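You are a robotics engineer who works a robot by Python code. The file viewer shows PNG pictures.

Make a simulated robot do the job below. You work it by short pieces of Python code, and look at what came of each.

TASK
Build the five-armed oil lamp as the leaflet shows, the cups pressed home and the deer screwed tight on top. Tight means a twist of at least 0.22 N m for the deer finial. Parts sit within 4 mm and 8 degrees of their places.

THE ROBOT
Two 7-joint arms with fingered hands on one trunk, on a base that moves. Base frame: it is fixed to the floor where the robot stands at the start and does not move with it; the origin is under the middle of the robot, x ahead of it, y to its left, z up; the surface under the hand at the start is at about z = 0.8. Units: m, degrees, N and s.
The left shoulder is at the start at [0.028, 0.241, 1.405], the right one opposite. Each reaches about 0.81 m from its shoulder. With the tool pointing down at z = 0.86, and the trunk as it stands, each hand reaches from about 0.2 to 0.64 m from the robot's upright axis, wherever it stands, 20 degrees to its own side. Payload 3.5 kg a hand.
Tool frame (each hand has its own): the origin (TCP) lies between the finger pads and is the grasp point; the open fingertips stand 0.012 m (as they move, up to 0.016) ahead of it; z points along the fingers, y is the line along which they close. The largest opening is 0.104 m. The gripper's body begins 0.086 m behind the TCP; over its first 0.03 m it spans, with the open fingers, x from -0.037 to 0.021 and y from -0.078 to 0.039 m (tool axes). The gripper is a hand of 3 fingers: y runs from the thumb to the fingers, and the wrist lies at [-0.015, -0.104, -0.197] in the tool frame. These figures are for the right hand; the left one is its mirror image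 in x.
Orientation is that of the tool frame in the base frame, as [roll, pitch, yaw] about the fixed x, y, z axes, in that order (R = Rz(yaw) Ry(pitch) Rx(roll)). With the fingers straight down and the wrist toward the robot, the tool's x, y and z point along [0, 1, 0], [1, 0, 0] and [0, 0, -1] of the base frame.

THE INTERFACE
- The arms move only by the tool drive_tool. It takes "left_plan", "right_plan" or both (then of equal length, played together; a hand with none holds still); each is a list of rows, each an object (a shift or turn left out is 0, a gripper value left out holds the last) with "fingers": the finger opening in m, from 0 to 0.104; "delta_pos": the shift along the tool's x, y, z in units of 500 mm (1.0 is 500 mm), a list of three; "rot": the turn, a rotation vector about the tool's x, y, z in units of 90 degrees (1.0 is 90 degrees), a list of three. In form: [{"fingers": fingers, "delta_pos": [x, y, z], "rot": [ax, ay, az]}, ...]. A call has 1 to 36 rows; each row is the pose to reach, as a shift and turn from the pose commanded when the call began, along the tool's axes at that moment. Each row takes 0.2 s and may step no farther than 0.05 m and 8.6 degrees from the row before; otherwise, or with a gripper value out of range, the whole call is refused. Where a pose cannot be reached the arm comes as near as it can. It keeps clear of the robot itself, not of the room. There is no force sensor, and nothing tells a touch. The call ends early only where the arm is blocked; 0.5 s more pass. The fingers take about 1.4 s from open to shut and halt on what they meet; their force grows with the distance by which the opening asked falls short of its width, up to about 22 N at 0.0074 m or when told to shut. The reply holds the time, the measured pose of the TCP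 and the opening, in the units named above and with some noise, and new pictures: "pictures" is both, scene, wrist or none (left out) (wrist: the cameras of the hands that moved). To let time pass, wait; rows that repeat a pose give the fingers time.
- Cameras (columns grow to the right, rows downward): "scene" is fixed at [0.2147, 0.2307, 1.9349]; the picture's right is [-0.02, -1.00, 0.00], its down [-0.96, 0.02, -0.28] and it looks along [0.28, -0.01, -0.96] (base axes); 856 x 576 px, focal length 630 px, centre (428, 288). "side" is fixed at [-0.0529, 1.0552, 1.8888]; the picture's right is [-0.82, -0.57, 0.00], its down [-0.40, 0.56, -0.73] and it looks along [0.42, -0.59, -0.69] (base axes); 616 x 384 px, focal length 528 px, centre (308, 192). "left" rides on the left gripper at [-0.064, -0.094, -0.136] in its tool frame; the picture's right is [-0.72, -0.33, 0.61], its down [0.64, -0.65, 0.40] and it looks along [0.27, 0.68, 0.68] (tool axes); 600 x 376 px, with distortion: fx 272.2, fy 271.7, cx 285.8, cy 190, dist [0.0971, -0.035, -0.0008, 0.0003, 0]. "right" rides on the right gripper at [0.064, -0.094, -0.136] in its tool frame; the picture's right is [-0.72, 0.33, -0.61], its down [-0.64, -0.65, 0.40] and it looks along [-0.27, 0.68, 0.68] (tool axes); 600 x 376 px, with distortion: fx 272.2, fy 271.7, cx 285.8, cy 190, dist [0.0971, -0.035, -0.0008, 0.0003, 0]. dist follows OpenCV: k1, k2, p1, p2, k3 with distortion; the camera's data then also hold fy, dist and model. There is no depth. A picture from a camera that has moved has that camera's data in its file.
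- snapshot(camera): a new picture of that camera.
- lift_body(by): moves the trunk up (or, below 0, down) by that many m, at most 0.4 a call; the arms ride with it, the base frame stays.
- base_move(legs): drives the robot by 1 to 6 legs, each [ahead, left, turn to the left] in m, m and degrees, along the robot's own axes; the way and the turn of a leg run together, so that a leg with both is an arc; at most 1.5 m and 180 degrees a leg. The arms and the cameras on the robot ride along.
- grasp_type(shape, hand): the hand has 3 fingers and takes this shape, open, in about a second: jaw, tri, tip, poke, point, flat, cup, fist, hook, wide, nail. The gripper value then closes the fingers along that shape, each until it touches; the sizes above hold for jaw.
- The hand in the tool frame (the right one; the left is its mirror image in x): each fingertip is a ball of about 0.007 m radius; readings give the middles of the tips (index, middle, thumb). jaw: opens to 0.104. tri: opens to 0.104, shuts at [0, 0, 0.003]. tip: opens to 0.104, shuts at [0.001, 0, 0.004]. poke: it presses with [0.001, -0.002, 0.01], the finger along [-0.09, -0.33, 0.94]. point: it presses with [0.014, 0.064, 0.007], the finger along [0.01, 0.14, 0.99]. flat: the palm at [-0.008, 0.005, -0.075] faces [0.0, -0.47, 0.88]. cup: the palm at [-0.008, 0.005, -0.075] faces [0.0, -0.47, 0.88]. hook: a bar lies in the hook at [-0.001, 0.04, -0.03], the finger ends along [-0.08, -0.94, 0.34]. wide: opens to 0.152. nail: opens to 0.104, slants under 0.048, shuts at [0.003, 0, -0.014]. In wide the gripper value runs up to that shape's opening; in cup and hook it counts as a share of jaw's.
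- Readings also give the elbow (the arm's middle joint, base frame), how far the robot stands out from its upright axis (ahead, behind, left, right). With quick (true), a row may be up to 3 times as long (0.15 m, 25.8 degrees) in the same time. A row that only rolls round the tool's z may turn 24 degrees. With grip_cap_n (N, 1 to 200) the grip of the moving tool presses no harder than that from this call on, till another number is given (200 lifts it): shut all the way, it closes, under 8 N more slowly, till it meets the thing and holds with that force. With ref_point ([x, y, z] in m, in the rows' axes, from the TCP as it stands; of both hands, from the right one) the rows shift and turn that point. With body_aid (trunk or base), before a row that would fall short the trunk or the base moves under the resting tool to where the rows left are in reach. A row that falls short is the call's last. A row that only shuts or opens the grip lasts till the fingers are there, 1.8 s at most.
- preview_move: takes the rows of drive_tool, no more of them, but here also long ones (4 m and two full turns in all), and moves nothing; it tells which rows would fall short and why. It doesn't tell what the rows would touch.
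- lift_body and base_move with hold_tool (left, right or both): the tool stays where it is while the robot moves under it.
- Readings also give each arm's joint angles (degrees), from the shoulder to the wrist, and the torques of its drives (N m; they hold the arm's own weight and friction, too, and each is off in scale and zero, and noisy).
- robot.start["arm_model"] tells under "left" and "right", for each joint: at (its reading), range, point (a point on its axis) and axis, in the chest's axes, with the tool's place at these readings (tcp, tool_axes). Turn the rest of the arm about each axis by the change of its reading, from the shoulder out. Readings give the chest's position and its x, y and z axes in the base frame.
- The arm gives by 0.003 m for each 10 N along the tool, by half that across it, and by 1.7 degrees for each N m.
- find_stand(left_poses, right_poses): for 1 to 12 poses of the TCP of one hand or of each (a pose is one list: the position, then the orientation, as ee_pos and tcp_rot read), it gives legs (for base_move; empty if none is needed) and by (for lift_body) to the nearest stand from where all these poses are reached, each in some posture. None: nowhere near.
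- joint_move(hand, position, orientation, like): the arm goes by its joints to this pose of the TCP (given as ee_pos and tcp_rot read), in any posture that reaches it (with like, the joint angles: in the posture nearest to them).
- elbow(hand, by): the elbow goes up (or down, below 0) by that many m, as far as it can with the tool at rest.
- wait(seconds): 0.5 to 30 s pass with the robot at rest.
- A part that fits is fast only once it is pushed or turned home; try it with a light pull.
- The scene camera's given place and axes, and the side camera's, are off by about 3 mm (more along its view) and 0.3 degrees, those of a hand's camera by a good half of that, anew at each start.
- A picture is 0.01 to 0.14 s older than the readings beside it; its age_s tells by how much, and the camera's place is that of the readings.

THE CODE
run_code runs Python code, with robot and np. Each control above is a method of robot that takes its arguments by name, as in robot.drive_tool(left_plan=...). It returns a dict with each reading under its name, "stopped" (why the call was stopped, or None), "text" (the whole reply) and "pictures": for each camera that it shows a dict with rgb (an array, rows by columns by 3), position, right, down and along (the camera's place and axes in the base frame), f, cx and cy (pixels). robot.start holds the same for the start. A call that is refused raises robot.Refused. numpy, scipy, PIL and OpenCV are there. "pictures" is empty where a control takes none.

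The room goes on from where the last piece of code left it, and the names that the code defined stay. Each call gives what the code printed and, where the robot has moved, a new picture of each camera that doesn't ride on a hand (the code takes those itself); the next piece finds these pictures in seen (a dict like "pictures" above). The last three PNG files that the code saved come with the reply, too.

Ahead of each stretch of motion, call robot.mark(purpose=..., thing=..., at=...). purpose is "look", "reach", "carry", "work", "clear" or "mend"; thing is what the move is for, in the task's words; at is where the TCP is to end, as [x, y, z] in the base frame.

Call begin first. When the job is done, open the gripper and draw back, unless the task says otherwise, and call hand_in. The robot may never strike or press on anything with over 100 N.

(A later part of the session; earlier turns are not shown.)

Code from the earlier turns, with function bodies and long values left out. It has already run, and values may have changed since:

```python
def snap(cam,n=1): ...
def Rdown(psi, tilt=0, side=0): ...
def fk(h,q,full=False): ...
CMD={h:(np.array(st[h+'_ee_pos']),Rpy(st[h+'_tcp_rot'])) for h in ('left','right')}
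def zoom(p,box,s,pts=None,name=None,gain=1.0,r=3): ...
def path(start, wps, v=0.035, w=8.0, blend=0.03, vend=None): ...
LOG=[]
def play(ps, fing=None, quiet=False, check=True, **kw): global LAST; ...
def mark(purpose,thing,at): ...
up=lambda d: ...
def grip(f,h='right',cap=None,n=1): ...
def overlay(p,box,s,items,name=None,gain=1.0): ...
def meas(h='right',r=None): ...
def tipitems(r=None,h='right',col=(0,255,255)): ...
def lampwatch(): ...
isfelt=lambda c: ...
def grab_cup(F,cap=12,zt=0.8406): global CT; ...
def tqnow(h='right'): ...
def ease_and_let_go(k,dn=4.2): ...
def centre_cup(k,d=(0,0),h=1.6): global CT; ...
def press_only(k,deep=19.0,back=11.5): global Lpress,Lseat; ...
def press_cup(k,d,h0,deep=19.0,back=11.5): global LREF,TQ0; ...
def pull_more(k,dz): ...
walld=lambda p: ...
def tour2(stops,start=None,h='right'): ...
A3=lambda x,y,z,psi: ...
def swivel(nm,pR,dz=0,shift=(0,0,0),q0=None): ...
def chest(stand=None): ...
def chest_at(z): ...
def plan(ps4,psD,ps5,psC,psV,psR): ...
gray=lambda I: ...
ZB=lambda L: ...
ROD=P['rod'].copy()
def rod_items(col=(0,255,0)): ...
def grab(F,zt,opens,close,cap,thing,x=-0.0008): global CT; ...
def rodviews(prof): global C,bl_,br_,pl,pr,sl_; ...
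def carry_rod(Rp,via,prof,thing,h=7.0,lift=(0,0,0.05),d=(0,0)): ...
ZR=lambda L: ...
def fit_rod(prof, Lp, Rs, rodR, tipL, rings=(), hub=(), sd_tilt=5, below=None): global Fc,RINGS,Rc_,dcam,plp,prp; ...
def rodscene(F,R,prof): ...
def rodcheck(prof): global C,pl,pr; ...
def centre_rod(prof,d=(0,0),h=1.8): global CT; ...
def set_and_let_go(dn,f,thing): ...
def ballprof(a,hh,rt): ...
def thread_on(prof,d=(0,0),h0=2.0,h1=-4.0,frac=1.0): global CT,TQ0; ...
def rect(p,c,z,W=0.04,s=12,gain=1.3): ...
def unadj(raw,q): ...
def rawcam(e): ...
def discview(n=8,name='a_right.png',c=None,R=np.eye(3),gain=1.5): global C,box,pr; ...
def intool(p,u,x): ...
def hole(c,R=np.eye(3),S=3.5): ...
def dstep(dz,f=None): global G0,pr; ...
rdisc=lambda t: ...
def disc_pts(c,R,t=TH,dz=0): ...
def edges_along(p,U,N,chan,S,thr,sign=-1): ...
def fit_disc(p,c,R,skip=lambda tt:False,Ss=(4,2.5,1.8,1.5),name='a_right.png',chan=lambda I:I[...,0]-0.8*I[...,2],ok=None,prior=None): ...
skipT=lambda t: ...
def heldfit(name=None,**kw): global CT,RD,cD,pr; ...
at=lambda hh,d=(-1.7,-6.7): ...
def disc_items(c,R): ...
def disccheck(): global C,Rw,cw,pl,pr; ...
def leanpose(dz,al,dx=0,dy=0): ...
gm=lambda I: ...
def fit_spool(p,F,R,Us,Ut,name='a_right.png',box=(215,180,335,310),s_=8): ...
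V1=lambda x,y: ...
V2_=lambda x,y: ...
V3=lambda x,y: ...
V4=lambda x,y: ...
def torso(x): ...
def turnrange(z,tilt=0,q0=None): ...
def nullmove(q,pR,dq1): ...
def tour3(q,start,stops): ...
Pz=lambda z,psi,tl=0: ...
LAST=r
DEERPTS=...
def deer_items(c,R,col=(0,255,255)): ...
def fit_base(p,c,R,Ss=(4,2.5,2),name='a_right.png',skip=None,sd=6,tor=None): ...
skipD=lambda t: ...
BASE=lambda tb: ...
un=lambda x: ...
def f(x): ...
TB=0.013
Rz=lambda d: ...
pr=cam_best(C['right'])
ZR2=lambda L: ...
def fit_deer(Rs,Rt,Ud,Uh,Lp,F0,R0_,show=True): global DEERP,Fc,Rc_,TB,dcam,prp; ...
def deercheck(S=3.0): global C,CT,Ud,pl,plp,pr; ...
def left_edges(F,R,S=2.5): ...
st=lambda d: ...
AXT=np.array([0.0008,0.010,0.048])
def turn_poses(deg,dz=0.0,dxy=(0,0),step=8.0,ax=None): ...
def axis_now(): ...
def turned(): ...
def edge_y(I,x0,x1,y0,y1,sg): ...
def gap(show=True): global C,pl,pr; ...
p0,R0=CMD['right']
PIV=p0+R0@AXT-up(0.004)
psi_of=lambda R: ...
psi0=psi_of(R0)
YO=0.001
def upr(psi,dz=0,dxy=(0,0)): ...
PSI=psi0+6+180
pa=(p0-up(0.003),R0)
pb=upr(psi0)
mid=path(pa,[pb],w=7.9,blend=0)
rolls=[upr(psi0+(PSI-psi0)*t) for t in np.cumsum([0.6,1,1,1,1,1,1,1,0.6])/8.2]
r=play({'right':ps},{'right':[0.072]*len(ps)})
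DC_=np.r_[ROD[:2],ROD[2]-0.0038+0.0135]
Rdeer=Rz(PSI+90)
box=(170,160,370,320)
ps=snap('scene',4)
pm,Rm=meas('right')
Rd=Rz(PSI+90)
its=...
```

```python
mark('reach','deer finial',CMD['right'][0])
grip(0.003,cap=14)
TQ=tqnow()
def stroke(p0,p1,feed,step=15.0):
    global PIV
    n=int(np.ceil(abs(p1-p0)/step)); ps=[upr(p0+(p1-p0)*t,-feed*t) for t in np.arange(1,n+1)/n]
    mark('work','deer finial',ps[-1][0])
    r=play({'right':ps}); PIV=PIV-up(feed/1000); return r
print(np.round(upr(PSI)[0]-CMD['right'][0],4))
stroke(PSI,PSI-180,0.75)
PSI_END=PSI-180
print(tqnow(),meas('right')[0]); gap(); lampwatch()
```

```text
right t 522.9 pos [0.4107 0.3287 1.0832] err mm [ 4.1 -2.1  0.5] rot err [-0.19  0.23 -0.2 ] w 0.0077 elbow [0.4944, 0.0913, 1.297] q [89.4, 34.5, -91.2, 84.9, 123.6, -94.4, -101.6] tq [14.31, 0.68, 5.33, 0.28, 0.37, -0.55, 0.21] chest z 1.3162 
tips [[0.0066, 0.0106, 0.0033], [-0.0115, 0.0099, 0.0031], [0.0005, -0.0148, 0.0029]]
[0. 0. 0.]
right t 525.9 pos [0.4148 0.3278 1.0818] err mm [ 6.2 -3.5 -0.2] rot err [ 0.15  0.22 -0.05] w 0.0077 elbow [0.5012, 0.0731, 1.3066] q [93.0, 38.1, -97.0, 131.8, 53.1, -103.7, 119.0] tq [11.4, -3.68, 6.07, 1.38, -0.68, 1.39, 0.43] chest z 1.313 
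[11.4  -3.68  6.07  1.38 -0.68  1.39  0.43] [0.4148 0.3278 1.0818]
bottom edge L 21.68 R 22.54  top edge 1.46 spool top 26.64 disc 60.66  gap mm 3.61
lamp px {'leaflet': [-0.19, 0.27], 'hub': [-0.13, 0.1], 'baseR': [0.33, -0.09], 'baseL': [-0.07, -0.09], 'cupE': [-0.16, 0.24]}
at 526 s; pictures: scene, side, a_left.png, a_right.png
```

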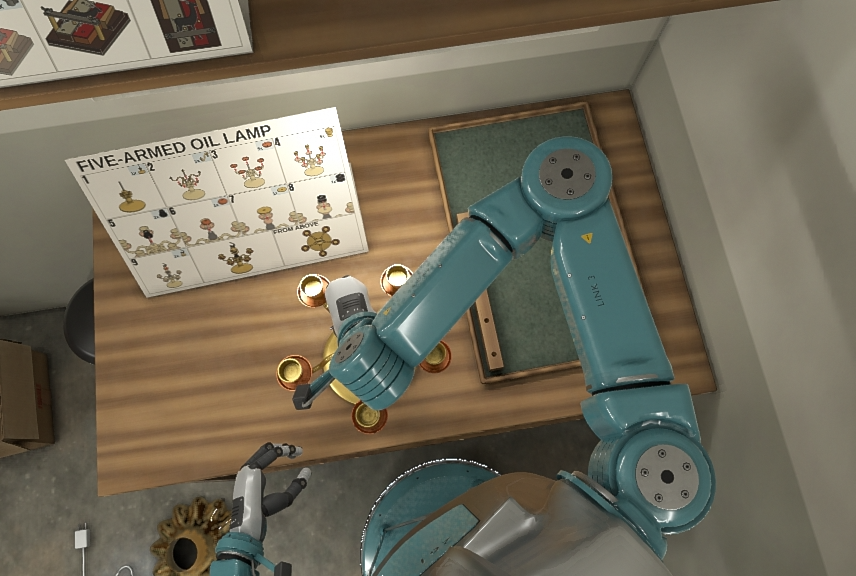

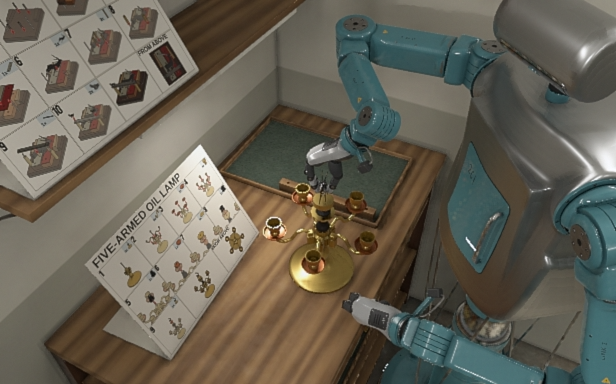

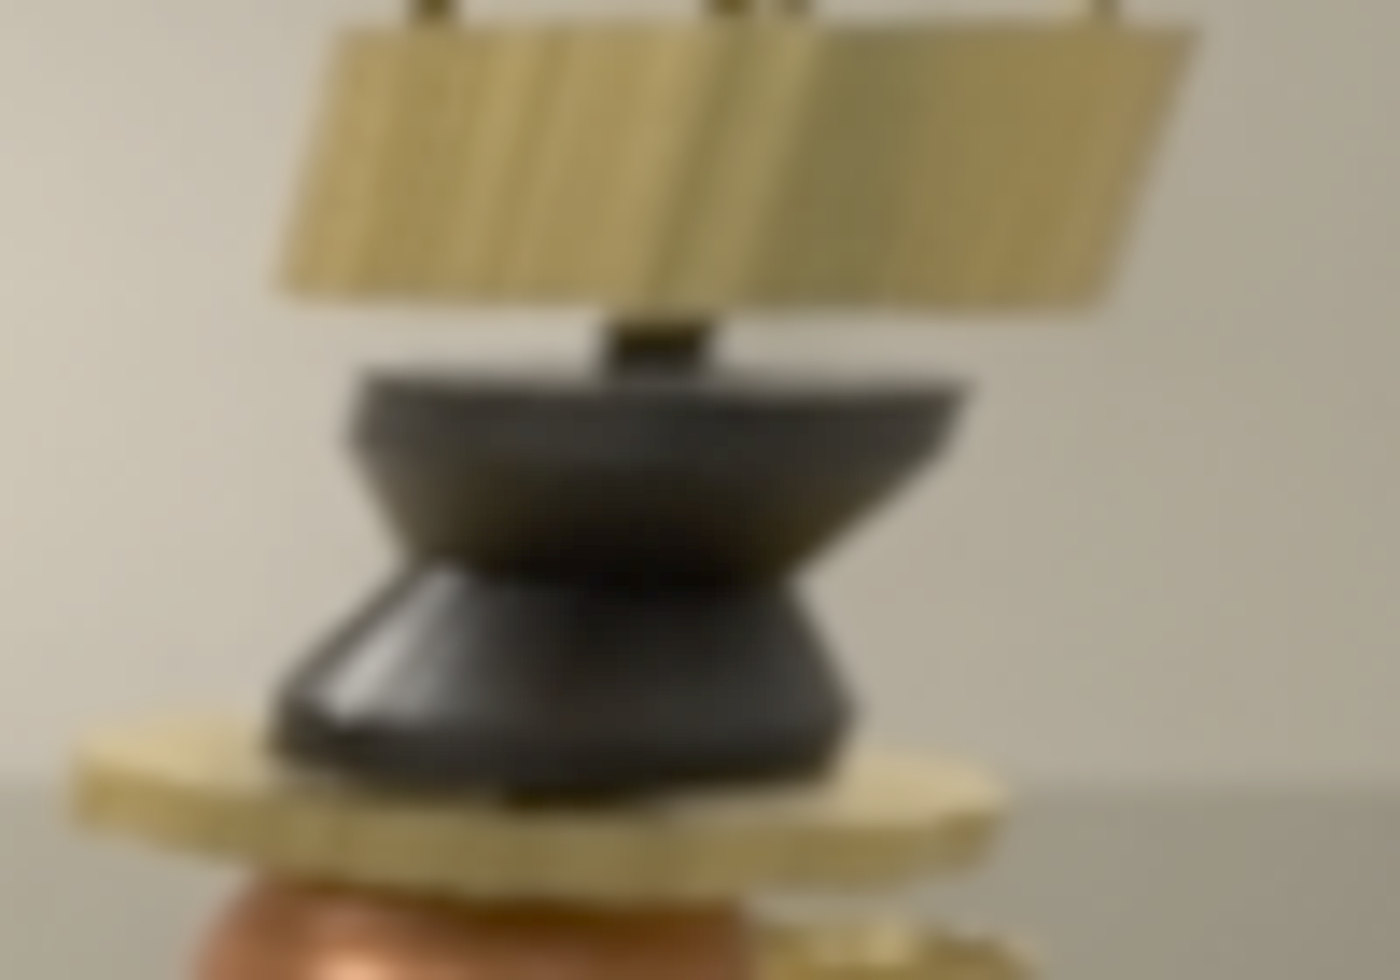

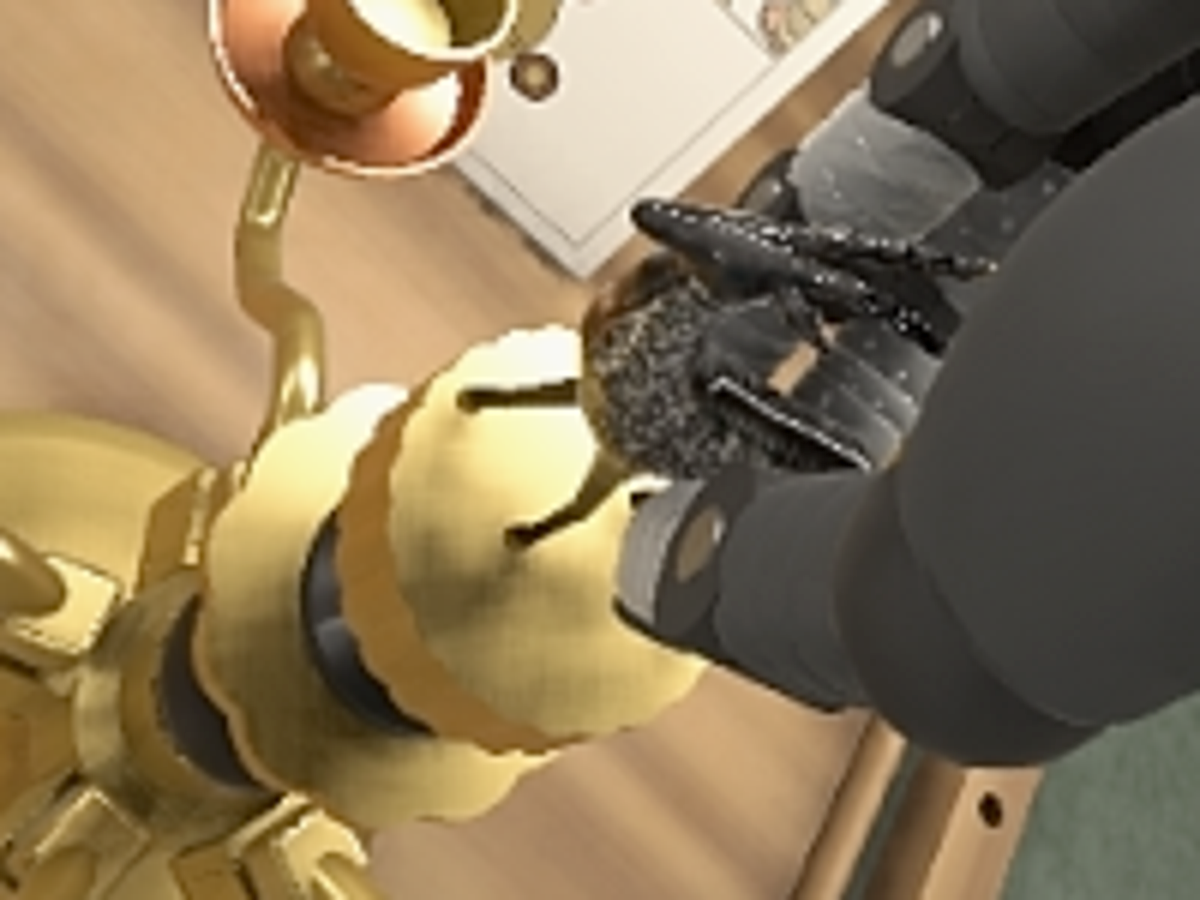

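```python
def rollback(p0,p1,step=21.0):
    n=int(np.ceil(abs(p1-p0)/step)); ps=[upr(p0+(p1-p0)*t) for t in np.arange(1,n+1)/n]
    mark('clear','deer finial',CMD['right'][0]); play({'right':[CMD['right']]},{'right':[0.072]},check=False,quiet=True)
    print('open tq',tqnow(),LAST['right_width'])
    mark('reach','deer finial',ps[-1][0]); return play({'right':ps})
PSI=PSI_END+180+7
rollback(PSI_END,PSI)
gap(False); pm,Rm=meas('right')
HEAD=PSI-90
overlay(pr,(170,180,330,310),8,deer_items(np.array([pm[0],pm[1],PIV[2]+0.0002+TB]),Rz(HEAD)),name='a_right.png',gain=1.2); lampwatch()
```

```text
open tq [10.95  0.18  4.62  0.8  -0.32 -0.27  0.18] 0.0729
right t 529.9 pos [0.4115 0.3285 1.0823] err mm [ 4.8 -2.2  0.3] rot err [ 0.15  0.39 -0.1 ] w 0.073 elbow [0.4912, 0.1056, 1.3044] q [91.9, 32.4, -94.5, 83.4, 125.0, -96.5, -108.2] tq [13.73, 0.36, 5.2, 0.75, 0.48, -0.36, 0.19] chest z 1.3158 
bottom edge L 21.80 R 22.80  top edge 1.86 spool top 26.90 disc 60.66  gap mm 3.66
lamp px {'leaflet': [0.26, 0.4], 'hub': [-0.14, -0.01], 'baseR': [0.04, -0.32], 'baseL': [-0.08, -0.3], 'cupE': [0.01, 0.05]}
at 530 s; pictures: scene, side, a_right.png
```

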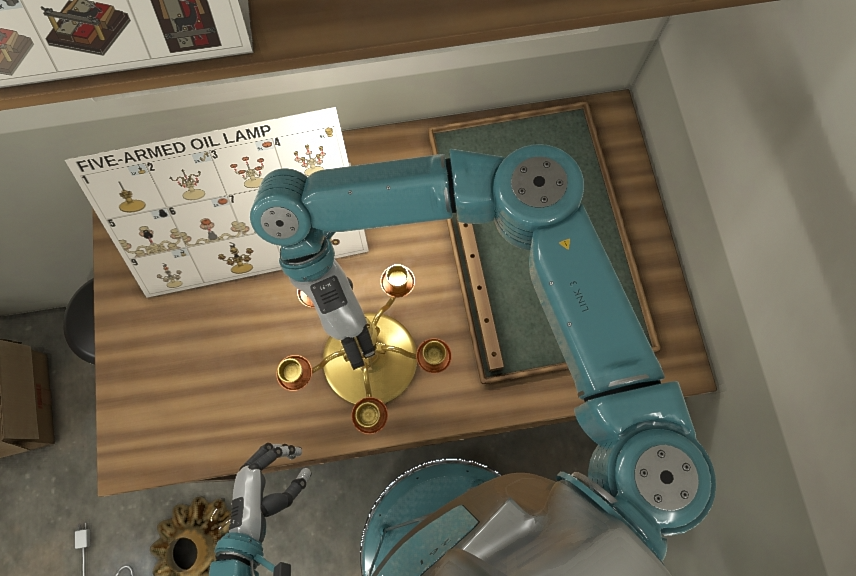

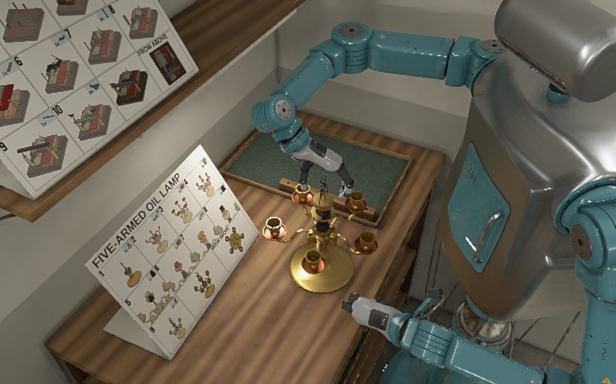

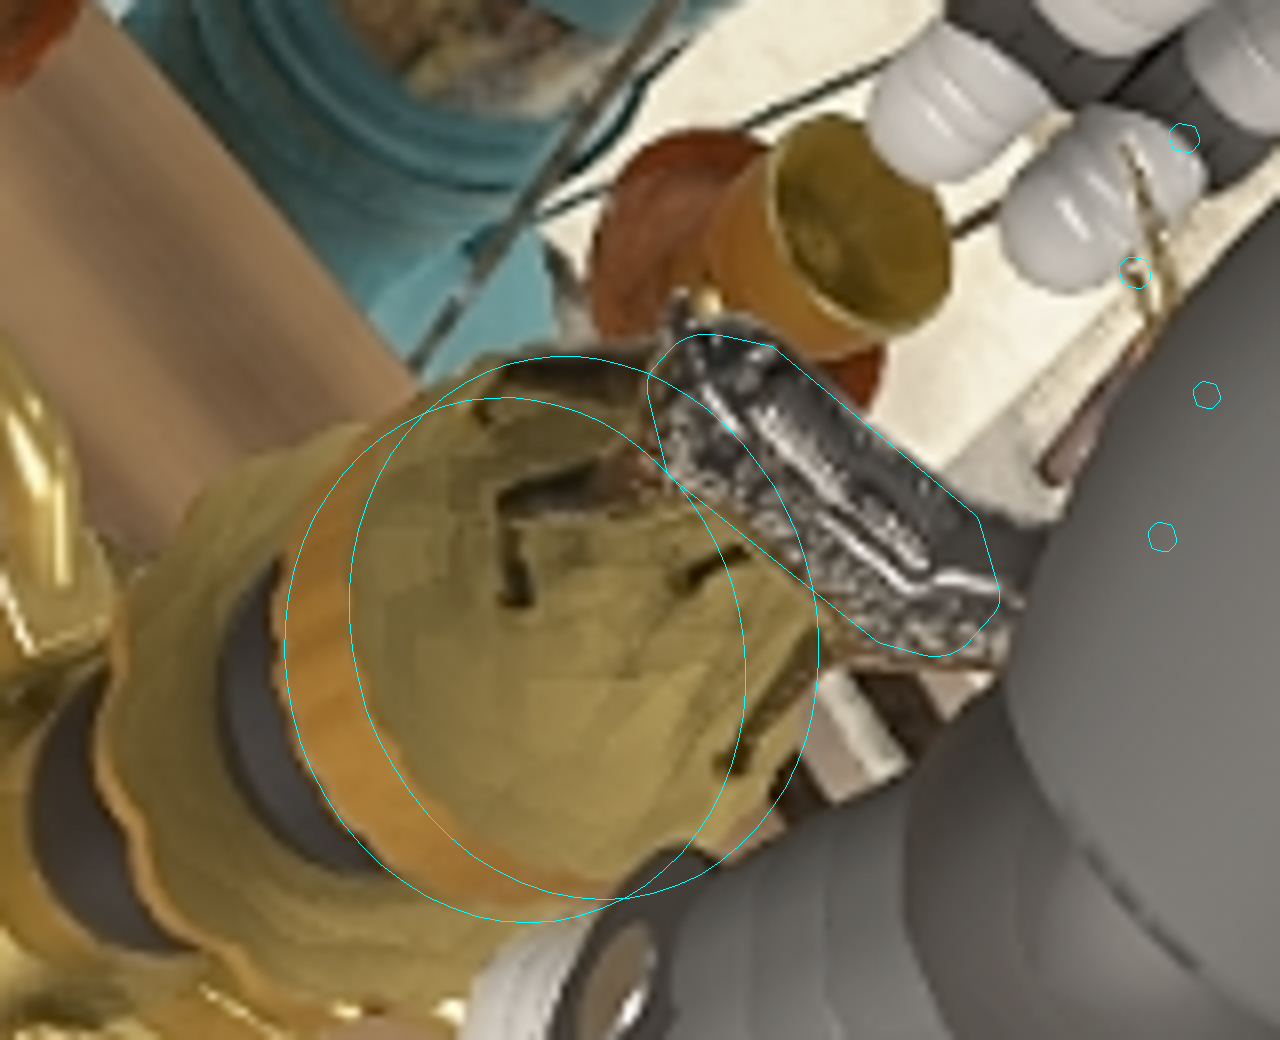

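```python
def wrench(q,dt,h='right'):
    pp,RR,pts,axs=fk(h,np.array(q),True); c,Rc=chest()
    Jv=(Rc@np.cross(axs,pp-pts).T); Jw=Rc@np.array(axs).T
    J=np.vstack([Jv,Jw]).T; wt=1/np.array([.5,.8,.2,.3,.1,.1,.04])
    reg=np.diag([.05,.05,.05,10,10,1.0])
    x=np.linalg.lstsq(np.vstack([J*wt[:,None],reg]),np.r_[dt*wt,np.zeros(6)],rcond=None)[0]
    Cv=np.linalg.inv((J*wt[:,None]).T@(J*wt[:,None])+reg.T@reg)
    print('F',x[:3].round(1),'M',x[3:].round(2),'res',(dt-J@x).round(2),'sd',np.sqrt(np.diag(Cv)).round(2)); return x
for e in LOG[-8:]:
    print(e[0],e[1],e[2],np.round(e[3][0],4),e[5],e[6])
wrench(LOG[-3][4],np.array(LOG[-3][5])-np.array(LOG[-2][5]))
wrench(LOG[-4][4],np.array(LOG[-4][5])-np.array(LOG[-5][5]))
```

```text
right [0.4153, 0.3287, 1.0833] [-165.2, 1.4, 99.7] [0.4156 0.3294 1.0837] [9.56, -1.76, 3.85, 1.17, 0.18, 0.72, 0.21] 514.8
right [0.4148, 0.3286, 1.0845] [-165.2, 1.6, 99.8] [0.4149 0.3296 1.0846] [11.82, -1.22, 6.01, 1.39, -0.02, 0.9, 0.24] 515.7
right [0.4148, 0.3286, 1.0849] [-165.0, 1.9, 99.6] [0.4148 0.3283 1.0857] [14.05, -1.94, 6.98, 1.24, -0.32, 0.84, 0.31] 516.5
right [0.4104, 0.3293, 1.0826] [179.6, 0.0, -74.5] [0.4107 0.3267 1.0845] [13.85, -0.25, 4.84, 0.97, 0.5, -0.1, 0.21] 519.8
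right [0.4106, 0.3298, 1.0821] [179.8, -0.2, -74.7] [0.4108 0.3276 1.0844] [14.31, 0.68, 5.33, 0.28, 0.37, -0.55, 0.21] 522.9
right [0.4151, 0.3278, 1.0813] [-179.8, -0.2, 105.5] [0.4144 0.3279 1.0824] [11.4, -3.68, 6.07, 1.38, -0.68, 1.39, 0.43] 525.9
right [0.4129, 0.3306, 1.0828] [-179.8, -0.2, 105.5] [0.4108 0.3303 1.0839] [10.95, 0.18, 4.62, 0.8, -0.32, -0.27, 0.18] 527.5
right [0.4114, 0.3308, 1.0814] [179.7, 0.2, -67.6] [0.4116 0.3262 1.0832] [13.73, 0.36, 5.2, 0.75, 0.48, -0.36, 0.19] 529.9
F [-4.5  6.5 -0.1] M [-0.02 -0.01 -0.04] res [ 0.26 -1.13 -0.05 -0.08  0.01 -0.01  0.  ] sd [0.67 0.67 0.76 0.1  0.1  0.07]
F [ 2.3 -1.2  2.5] M [0.   0.05 0.06] res [-0.61  0.03  0.1  -0.31  0.02 -0.02 -0.  ] sd [0.61 0.62 0.6  0.1  0.09 0.07]
at 530 s; pictures: none, as the robot has not moved
```

```python
PIV=PIV+np.array([0.00115,-0.0012,0]); YO=0.0023
def regrip(psi,cap=14,f=0.003):
    p_=upr(psi); mark('reach','deer finial',p_[0])
    play({'right':[p_,p_]},{'right':[0.06,f]},check=False,grip_cap_n=cap); print('tips',LAST['right_fingertips'])
T0=tqnow(); regrip(PSI); wrench(LAST['right_joint angles'],tqnow()-T0)
PSI_END=PSI-187
stroke(PSI,PSI_END,0.8)
TOPEN=np.array([10.95,0.18,4.62,0.8,-0.32,-0.27,0.18])
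wrench(LAST['right_joint angles'],tqnow()-TOPEN); gap(); lampwatch()
```

```text
right t 532.7 pos [0.411  0.3271 1.0831] err mm [ 4.4 -1.9  1. ] rot err [ 0.1   0.25 -0.1 ] w 0.0111 elbow [0.4907, 0.1035, 1.3054] q [91.9, 32.7, -94.5, 83.8, 124.7, -96.3, -108.0] tq [14.33, 0.35, 5.38, 0.22, 0.38, -0.24, 0.18] chest z 1.3158 
tips [[0.0061, 0.0104, 0.0037], [-0.0113, 0.0113, 0.0042], [-0.0007, -0.0155, 0.0036]]
F [1.  0.7 0.5] M [-0.    0.03 -0.03] res [ 0.17 -0.19 -0.08 -0.2   0.03 -0.   -0.  ] sd [0.61 0.62 0.6  0.1  0.09 0.07]
right t 536.0 pos [0.4156 0.3282 1.0824] err mm [ 4.7 -2.4  1.2] rot err [0.23 0.1  0.11] w 0.0094 elbow [0.5006, 0.0751, 1.316] q [95.1, 38.1, -99.7, 131.7, 53.6, -101.7, 120.0] tq [12.4, -0.15, 5.91, -0.39, -0.97, -0.66, 0.29] chest z 1.3134 
F [2.2 1.  3.5] M [-0.05  0.03 -0.09] res [-0.31 -0.87  0.15 -0.41  0.06 -0.01 -0.01] sd [0.66 0.67 0.77 0.1  0.1  0.07]
bottom edge L 22.78 R 23.68  top edge 2.68 spool top 27.12 disc 60.86  gap mm 3.14
lamp px {'leaflet': [0.25, 0.54], 'hub': [-0.55, -0.24], 'baseR': [-0.29, -0.57], 'baseL': [-0.34, -0.54], 'cupE': [-0.28, -0.07]}
at 536 s; pictures: scene, side, a_left.png, a_right.png
```

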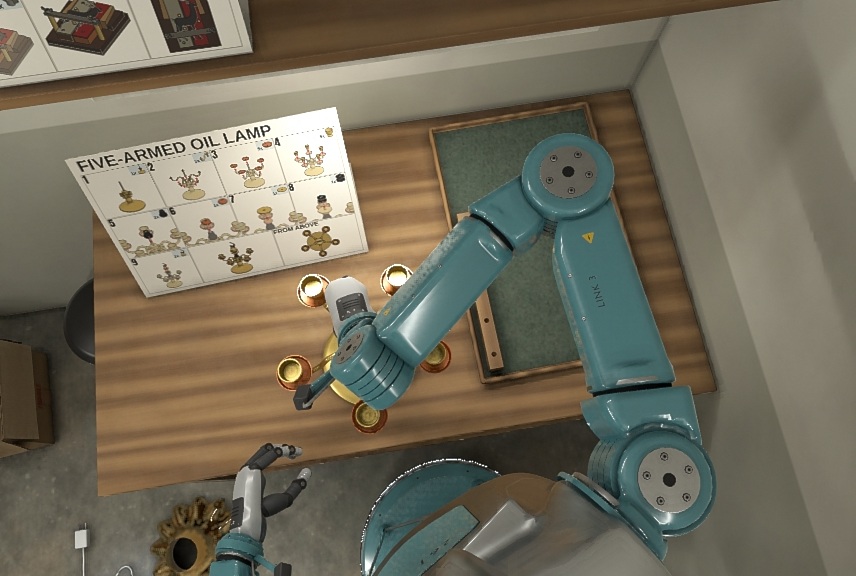

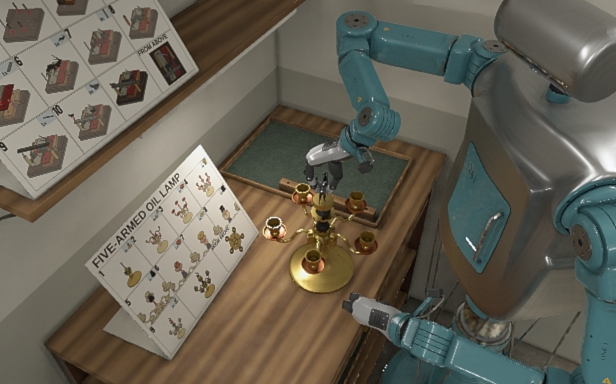

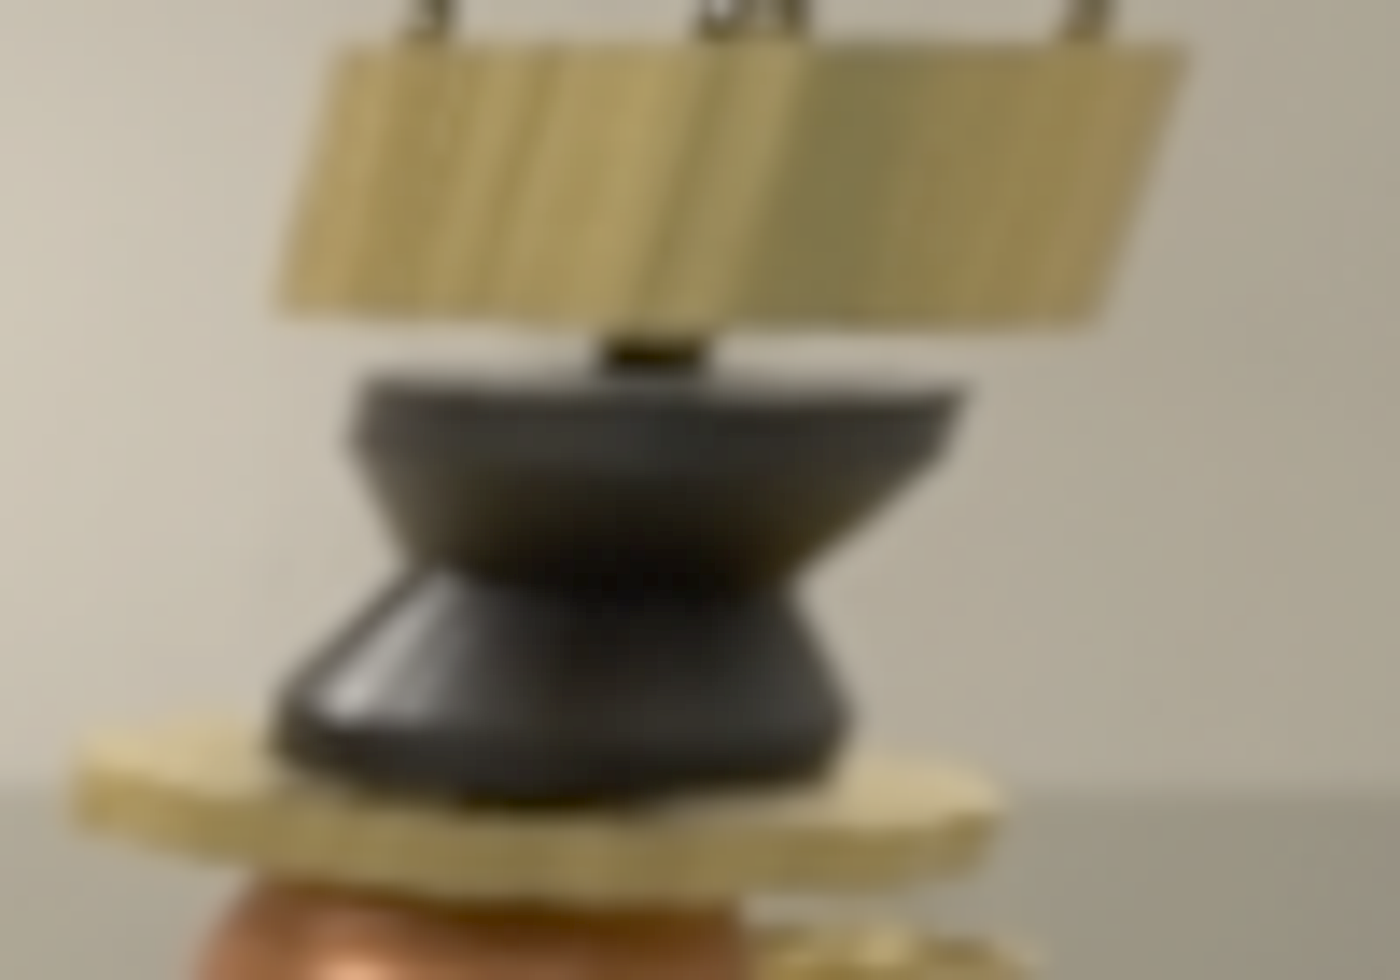

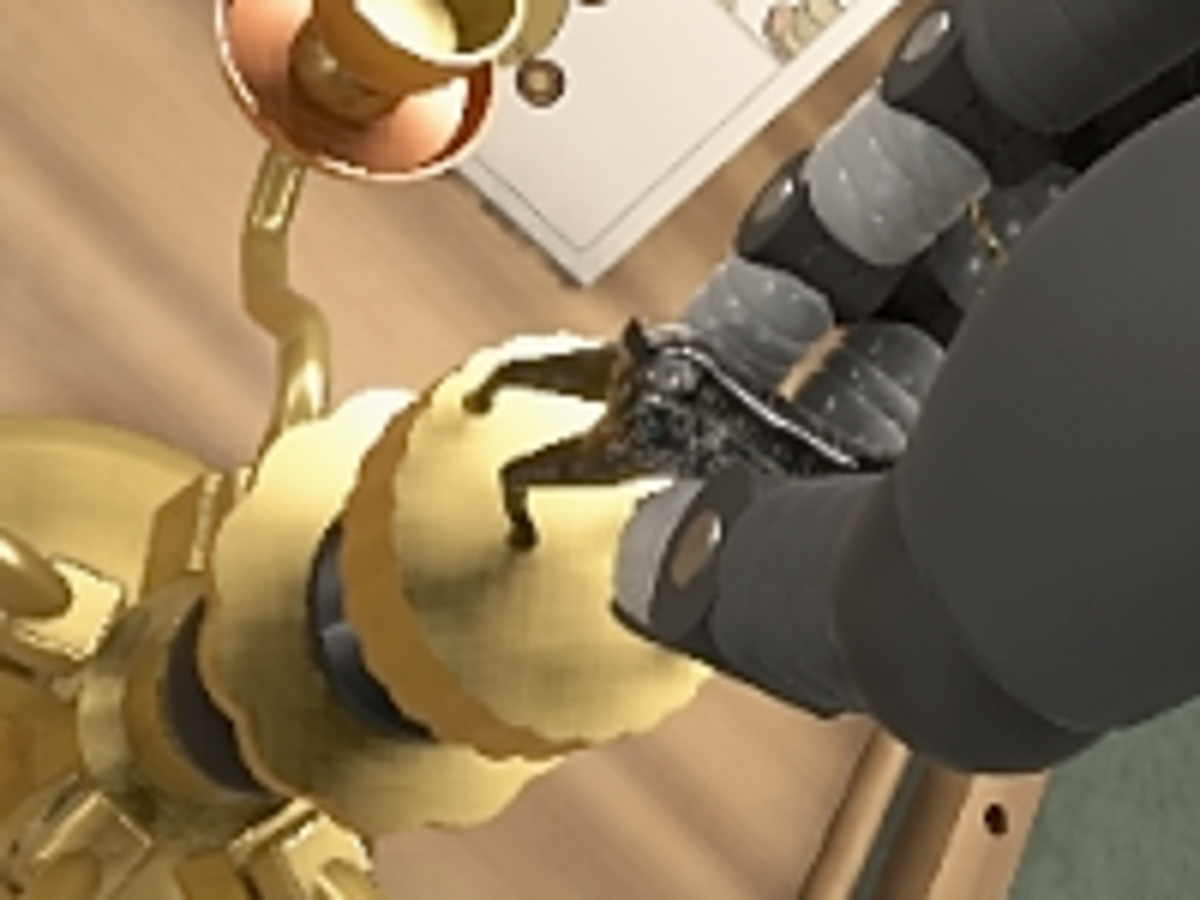

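```python
def cycle(feed=0.68,span=187):
    global PSI,PSI_END,TOPEN
    PSI=PSI_END+187
    n=int(np.ceil(187/21.)); ps=[upr(PSI_END+187*t) for t in np.arange(1,n+1)/n]
    mark('clear','deer finial',CMD['right'][0]); play({'right':[CMD['right']]},{'right':[0.072]},check=False,quiet=True); TOPEN=tqnow()
    mark('reach','deer finial',ps[-1][0]); play({'right':ps})
    T0=tqnow(); grip(0.003,cap=14); wrench(LAST['right_joint angles'],tqnow()-T0)
    PSI_END=PSI-span; stroke(PSI,PSI_END,feed*span/187)
    wrench(LAST['right_joint angles'],tqnow()-TOPEN)
cycle(); gap(); lampwatch()
```

```text
right t 540.2 pos [0.4093 0.3248 1.0819] err mm [ 2.7 -4.2  0.7] rot err [0.05 0.61 0.12] w 0.0703 elbow [0.4945, 0.1019, 1.3092] q [93.0, 32.7, -96.5, 84.0, 126.0, -95.7, -108.9] tq [13.97, -0.77, 4.72, 0.63, 0.48, -0.18, 0.21] chest z 1.315 
right t 543.6 pos [0.4107 0.3253 1.0807] err mm [ 4.1 -3.8 -0.6] rot err [-0.09  0.3   0.  ] w 0.009 elbow [0.4945, 0.1019, 1.3092] q [93.0, 32.7, -96.6, 84.0, 125.9, -95.6, -108.7] tq [15.63, 0.34, 5.9, -0.41, 0.45, -0.74, 0.2] chest z 1.3148 
tips [[0.0059, 0.0101, 0.0034], [-0.0103, 0.0105, 0.0043], [-0.0007, -0.0145, 0.0032]]
F [ 3.2 -0.7  5.3] M [0.   0.07 0.08] res [-0.61  0.08  0.07 -0.44  0.04 -0.03 -0.01] sd [0.61 0.61 0.61 0.1  0.09 0.07]
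right t 546.7 pos [0.4154 0.3293 1.0806] err mm [ 4.4 -1.2  0.1] rot err [ 0.06 -0.11 -0.14] w 0.0083 elbow [0.4995, 0.0759, 1.3217] q [96.4, 37.4, -101.2, 131.5, 54.0, -101.1, 120.9] tq [12.15, -0.26, 5.61, -0.11, -0.7, -0.76, 0.26] chest z 1.3133 
F [ 1.6 -0.2  3.3] M [-0.04  0.02 -0.1 ] res [-0.07 -0.63  0.08 -0.3   0.05 -0.01 -0.01] sd [0.66 0.67 0.77 0.1  0.1  0.07]
bottom edge L 23.42 R 24.24  top edge 3.16 spool top 26.96 disc 60.66  gap mm 2.59
lamp px {'leaflet': [0.09, 0.35], 'hub': [-0.43, -0.1], 'baseR': [-0.19, -0.42], 'baseL': [-0.22, -0.31], 'cupE': [-0.24, 0.03]}
at 547 s; pictures: scene, side, a_left.png, a_right.png
```

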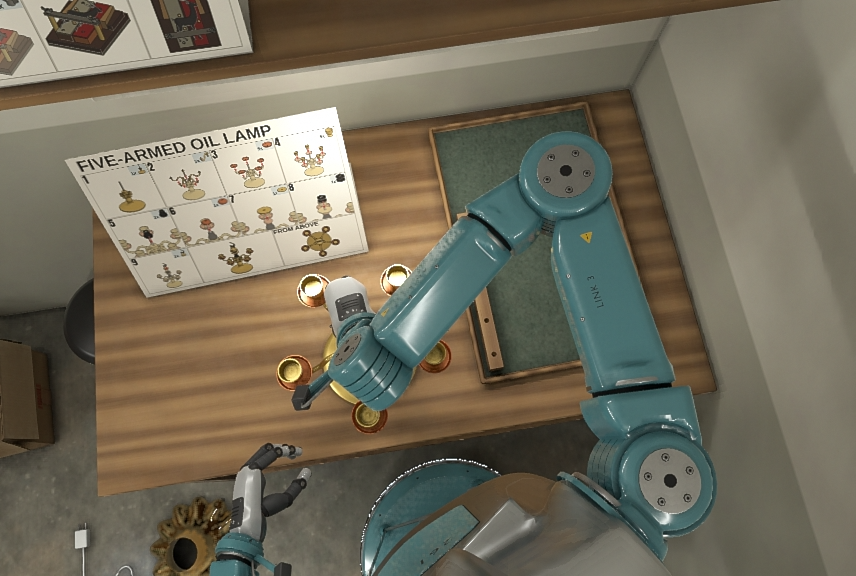

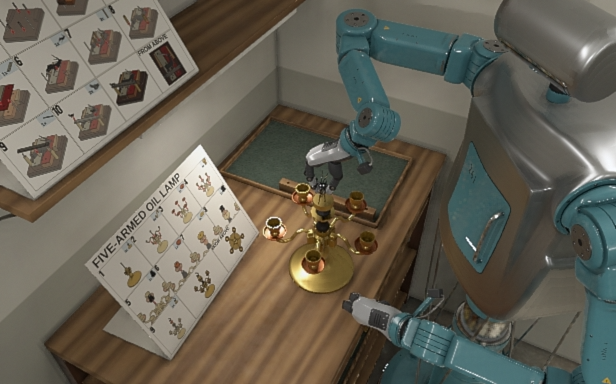

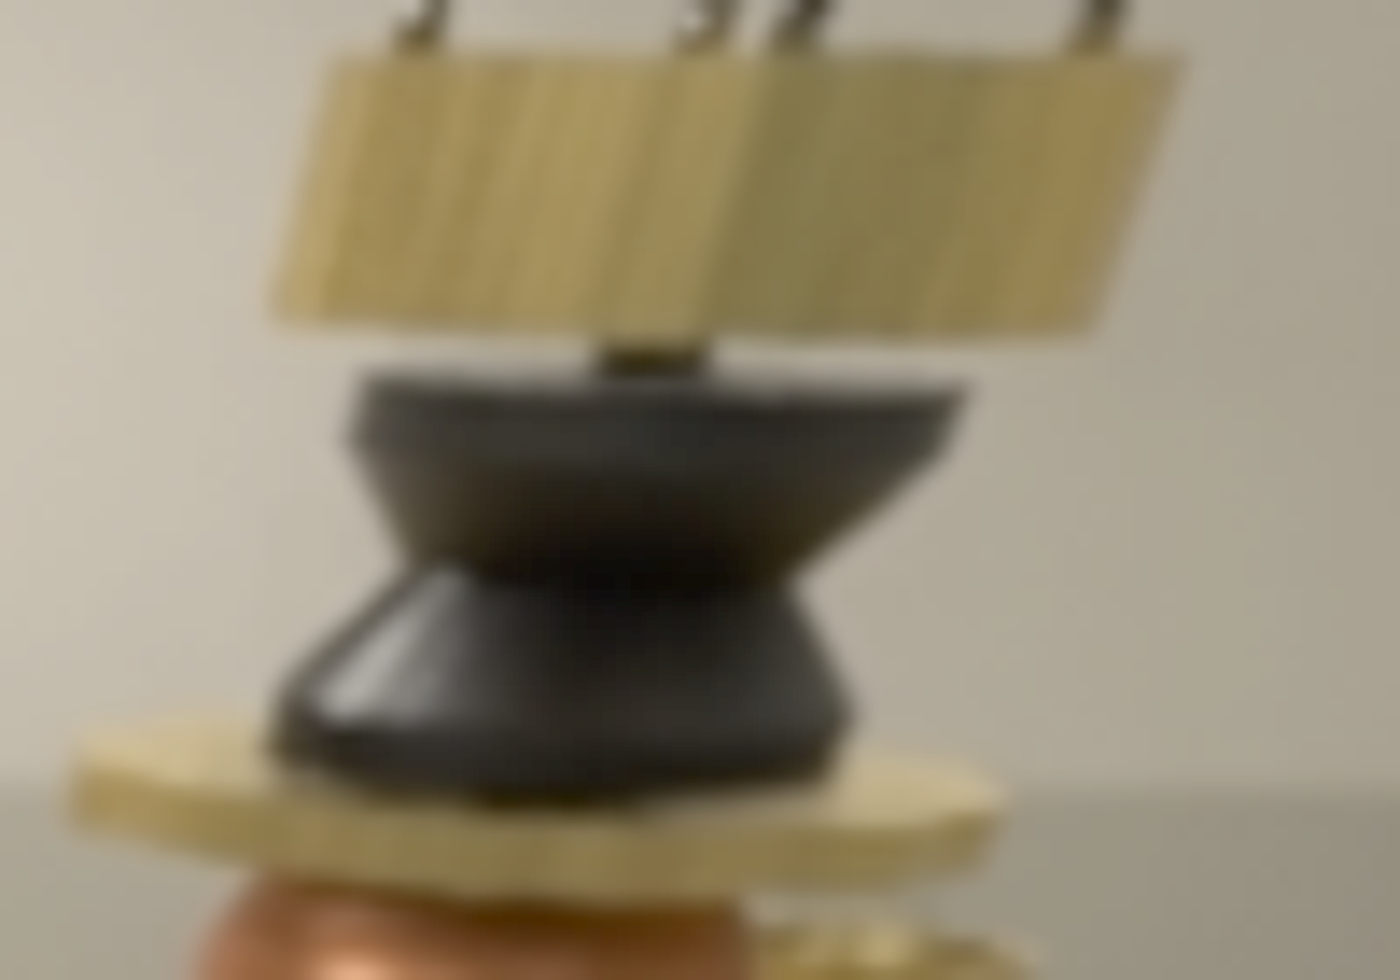

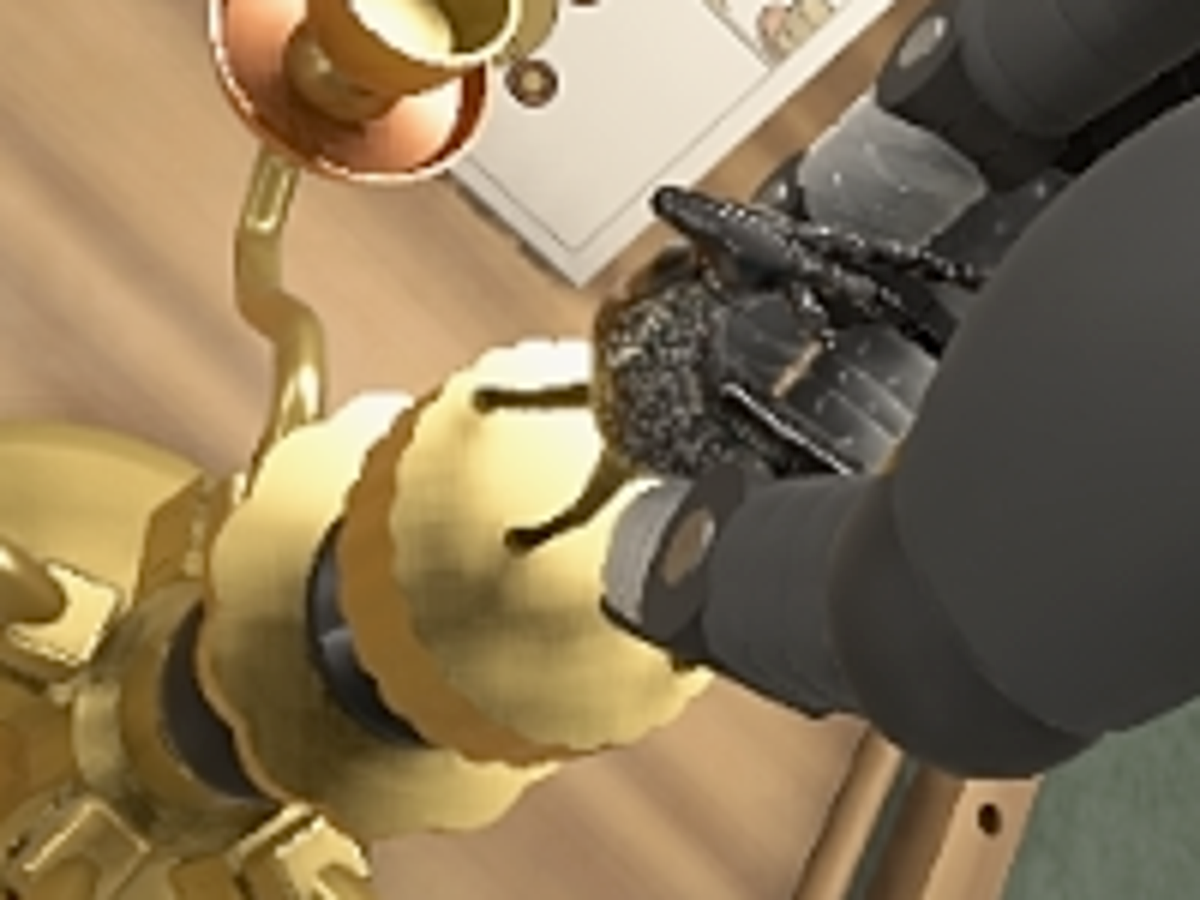

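```python
cycle(0.75); gap(False); lampwatch()
cycle(0.7); gap(); lampwatch()
```

```text
right t 551.5 pos [0.4104 0.326  1.0821] err mm [ 3.8 -3.   1.5] rot err [0.02 0.68 0.15] w 0.0728 elbow [0.4935, 0.1033, 1.3139] q [93.5, 32.5, -98.0, 83.5, 126.7, -94.8, -109.8] tq [13.79, 0.19, 4.67, 0.49, 0.48, -0.18, 0.21] chest z 1.3188 
right t 554.4 pos [0.4109 0.3256 1.0803] err mm [ 4.3 -3.4 -0.3] rot err [-0.05  0.53 -0.06] w 0.0093 elbow [0.4935, 0.1033, 1.3139] q [93.6, 32.6, -98.1, 83.8, 126.5, -94.6, -109.5] tq [14.63, 0.13, 5.56, -0.26, 0.39, -0.43, 0.19] chest z 1.3186 
tips [[0.0065, 0.0102, 0.0026], [-0.0115, 0.0095, 0.0037], [0.0006, -0.0146, 0.0028]]
F [2.  0.2 3.2] M [-0.01  0.03  0.06] res [-0.65 -0.59  0.12 -0.3   0.   -0.04 -0.  ] sd [0.61 0.61 0.61 0.1  0.09 0.07]
right t 558.0 pos [0.4143 0.3289 1.0798] err mm [ 3.4 -1.6  0. ] rot err [0.06 0.11 0.22] w 0.0079 elbow [0.4994, 0.0814, 1.3317] q [98.8, 37.1, -104.2, 131.4, 54.8, -98.7, 122.1] tq [13.28, 0.23, 6.15, 0.72, -0.66, -0.59, 0.22] chest z 1.3157 
F [-1.  -1.7  7.5] M [ 0.01  0.02 -0.01] res [ 0.46  0.9  -0.05 -0.    0.02  0.04  0.  ] sd [0.65 0.67 0.78 0.1  0.1  0.07]
bottom edge L 24.02 R 24.96  top edge 3.84 spool top 26.78 disc 60.34  gap mm 1.99
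lamp px {'leaflet': [0.18, 0.18], 'hub': [-0.32, 0.01], 'baseR': [-0.17, -0.3], 'baseL': [-0.18, -0.3], 'cupE': [-0.11, 0.01]}
right t 562.9 pos [0.4101 0.3252 1.0807] err mm [ 3.5 -3.8  0.9] rot err [ 0.04  0.62 -0.3 ] w 0.0702 elbow [0.4944, 0.1058, 1.3096] q [93.0, 32.7, -97.3, 83.8, 126.2, -94.7, -109.1] tq [13.94, -0.83, 4.67, 0.64, 0.48, -0.22, 0.21] chest z 1.319 
right t 566.1 pos [0.4115 0.3259 1.0804] err mm [ 4.9 -3.1  0.6] rot err [ 0.07  0.15 -0.4 ] w 0.0104 elbow [0.4944, 0.1058, 1.3096] q [93.0, 32.7, -97.4, 83.9, 125.9, -94.6, -109.0] tq [14.81, -0.42, 5.39, 0.32, 0.62, -0.58, 0.2] chest z 1.319 
tips [[0.0067, 0.0107, 0.0042], [-0.0114, 0.011, 0.003], [-0.0004, -0.0148, 0.0029]]
F [ 1.  -0.6  3.2] M [0.   0.03 0.07] res [-0.35  0.03  0.05 -0.21  0.02 -0.02 -0.  ] sd [0.6  0.61 0.61 0.1  0.09 0.07]
right t 569.1 pos [0.415  0.3286 1.0792] err mm [ 4.  -2.   0.1] rot err [ 0.4   0.08 -0.27] w 0.0098 elbow [0.5004, 0.0784, 1.323] q [97.2, 37.6, -102.7, 131.7, 54.0, -99.9, 121.9] tq [12.96, 0.01, 6.0, -0.65, -1.11, -0.82, 0.33] chest z 1.3149 
F [2.3 0.3 5.2] M [-0.03  0.03 -0.09] res [ 0.04  0.16  0.07 -0.26  0.05  0.01 -0.01] sd [0.65 0.67 0.77 0.1  0.1  0.07]
bottom edge L 25.04 R 26.04  top edge 4.98 spool top 27.28 disc 60.64  gap mm 1.59
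lamp px {'leaflet': [0.26, 0.42], 'hub': [-0.41, -0.15], 'baseR': [-0.24, -0.55], 'baseL': [-0.24, -0.52], 'cupE': [-0.11, -0.04]}
at 569 s; pictures: scene, side, a_left.png, a_right.png
```

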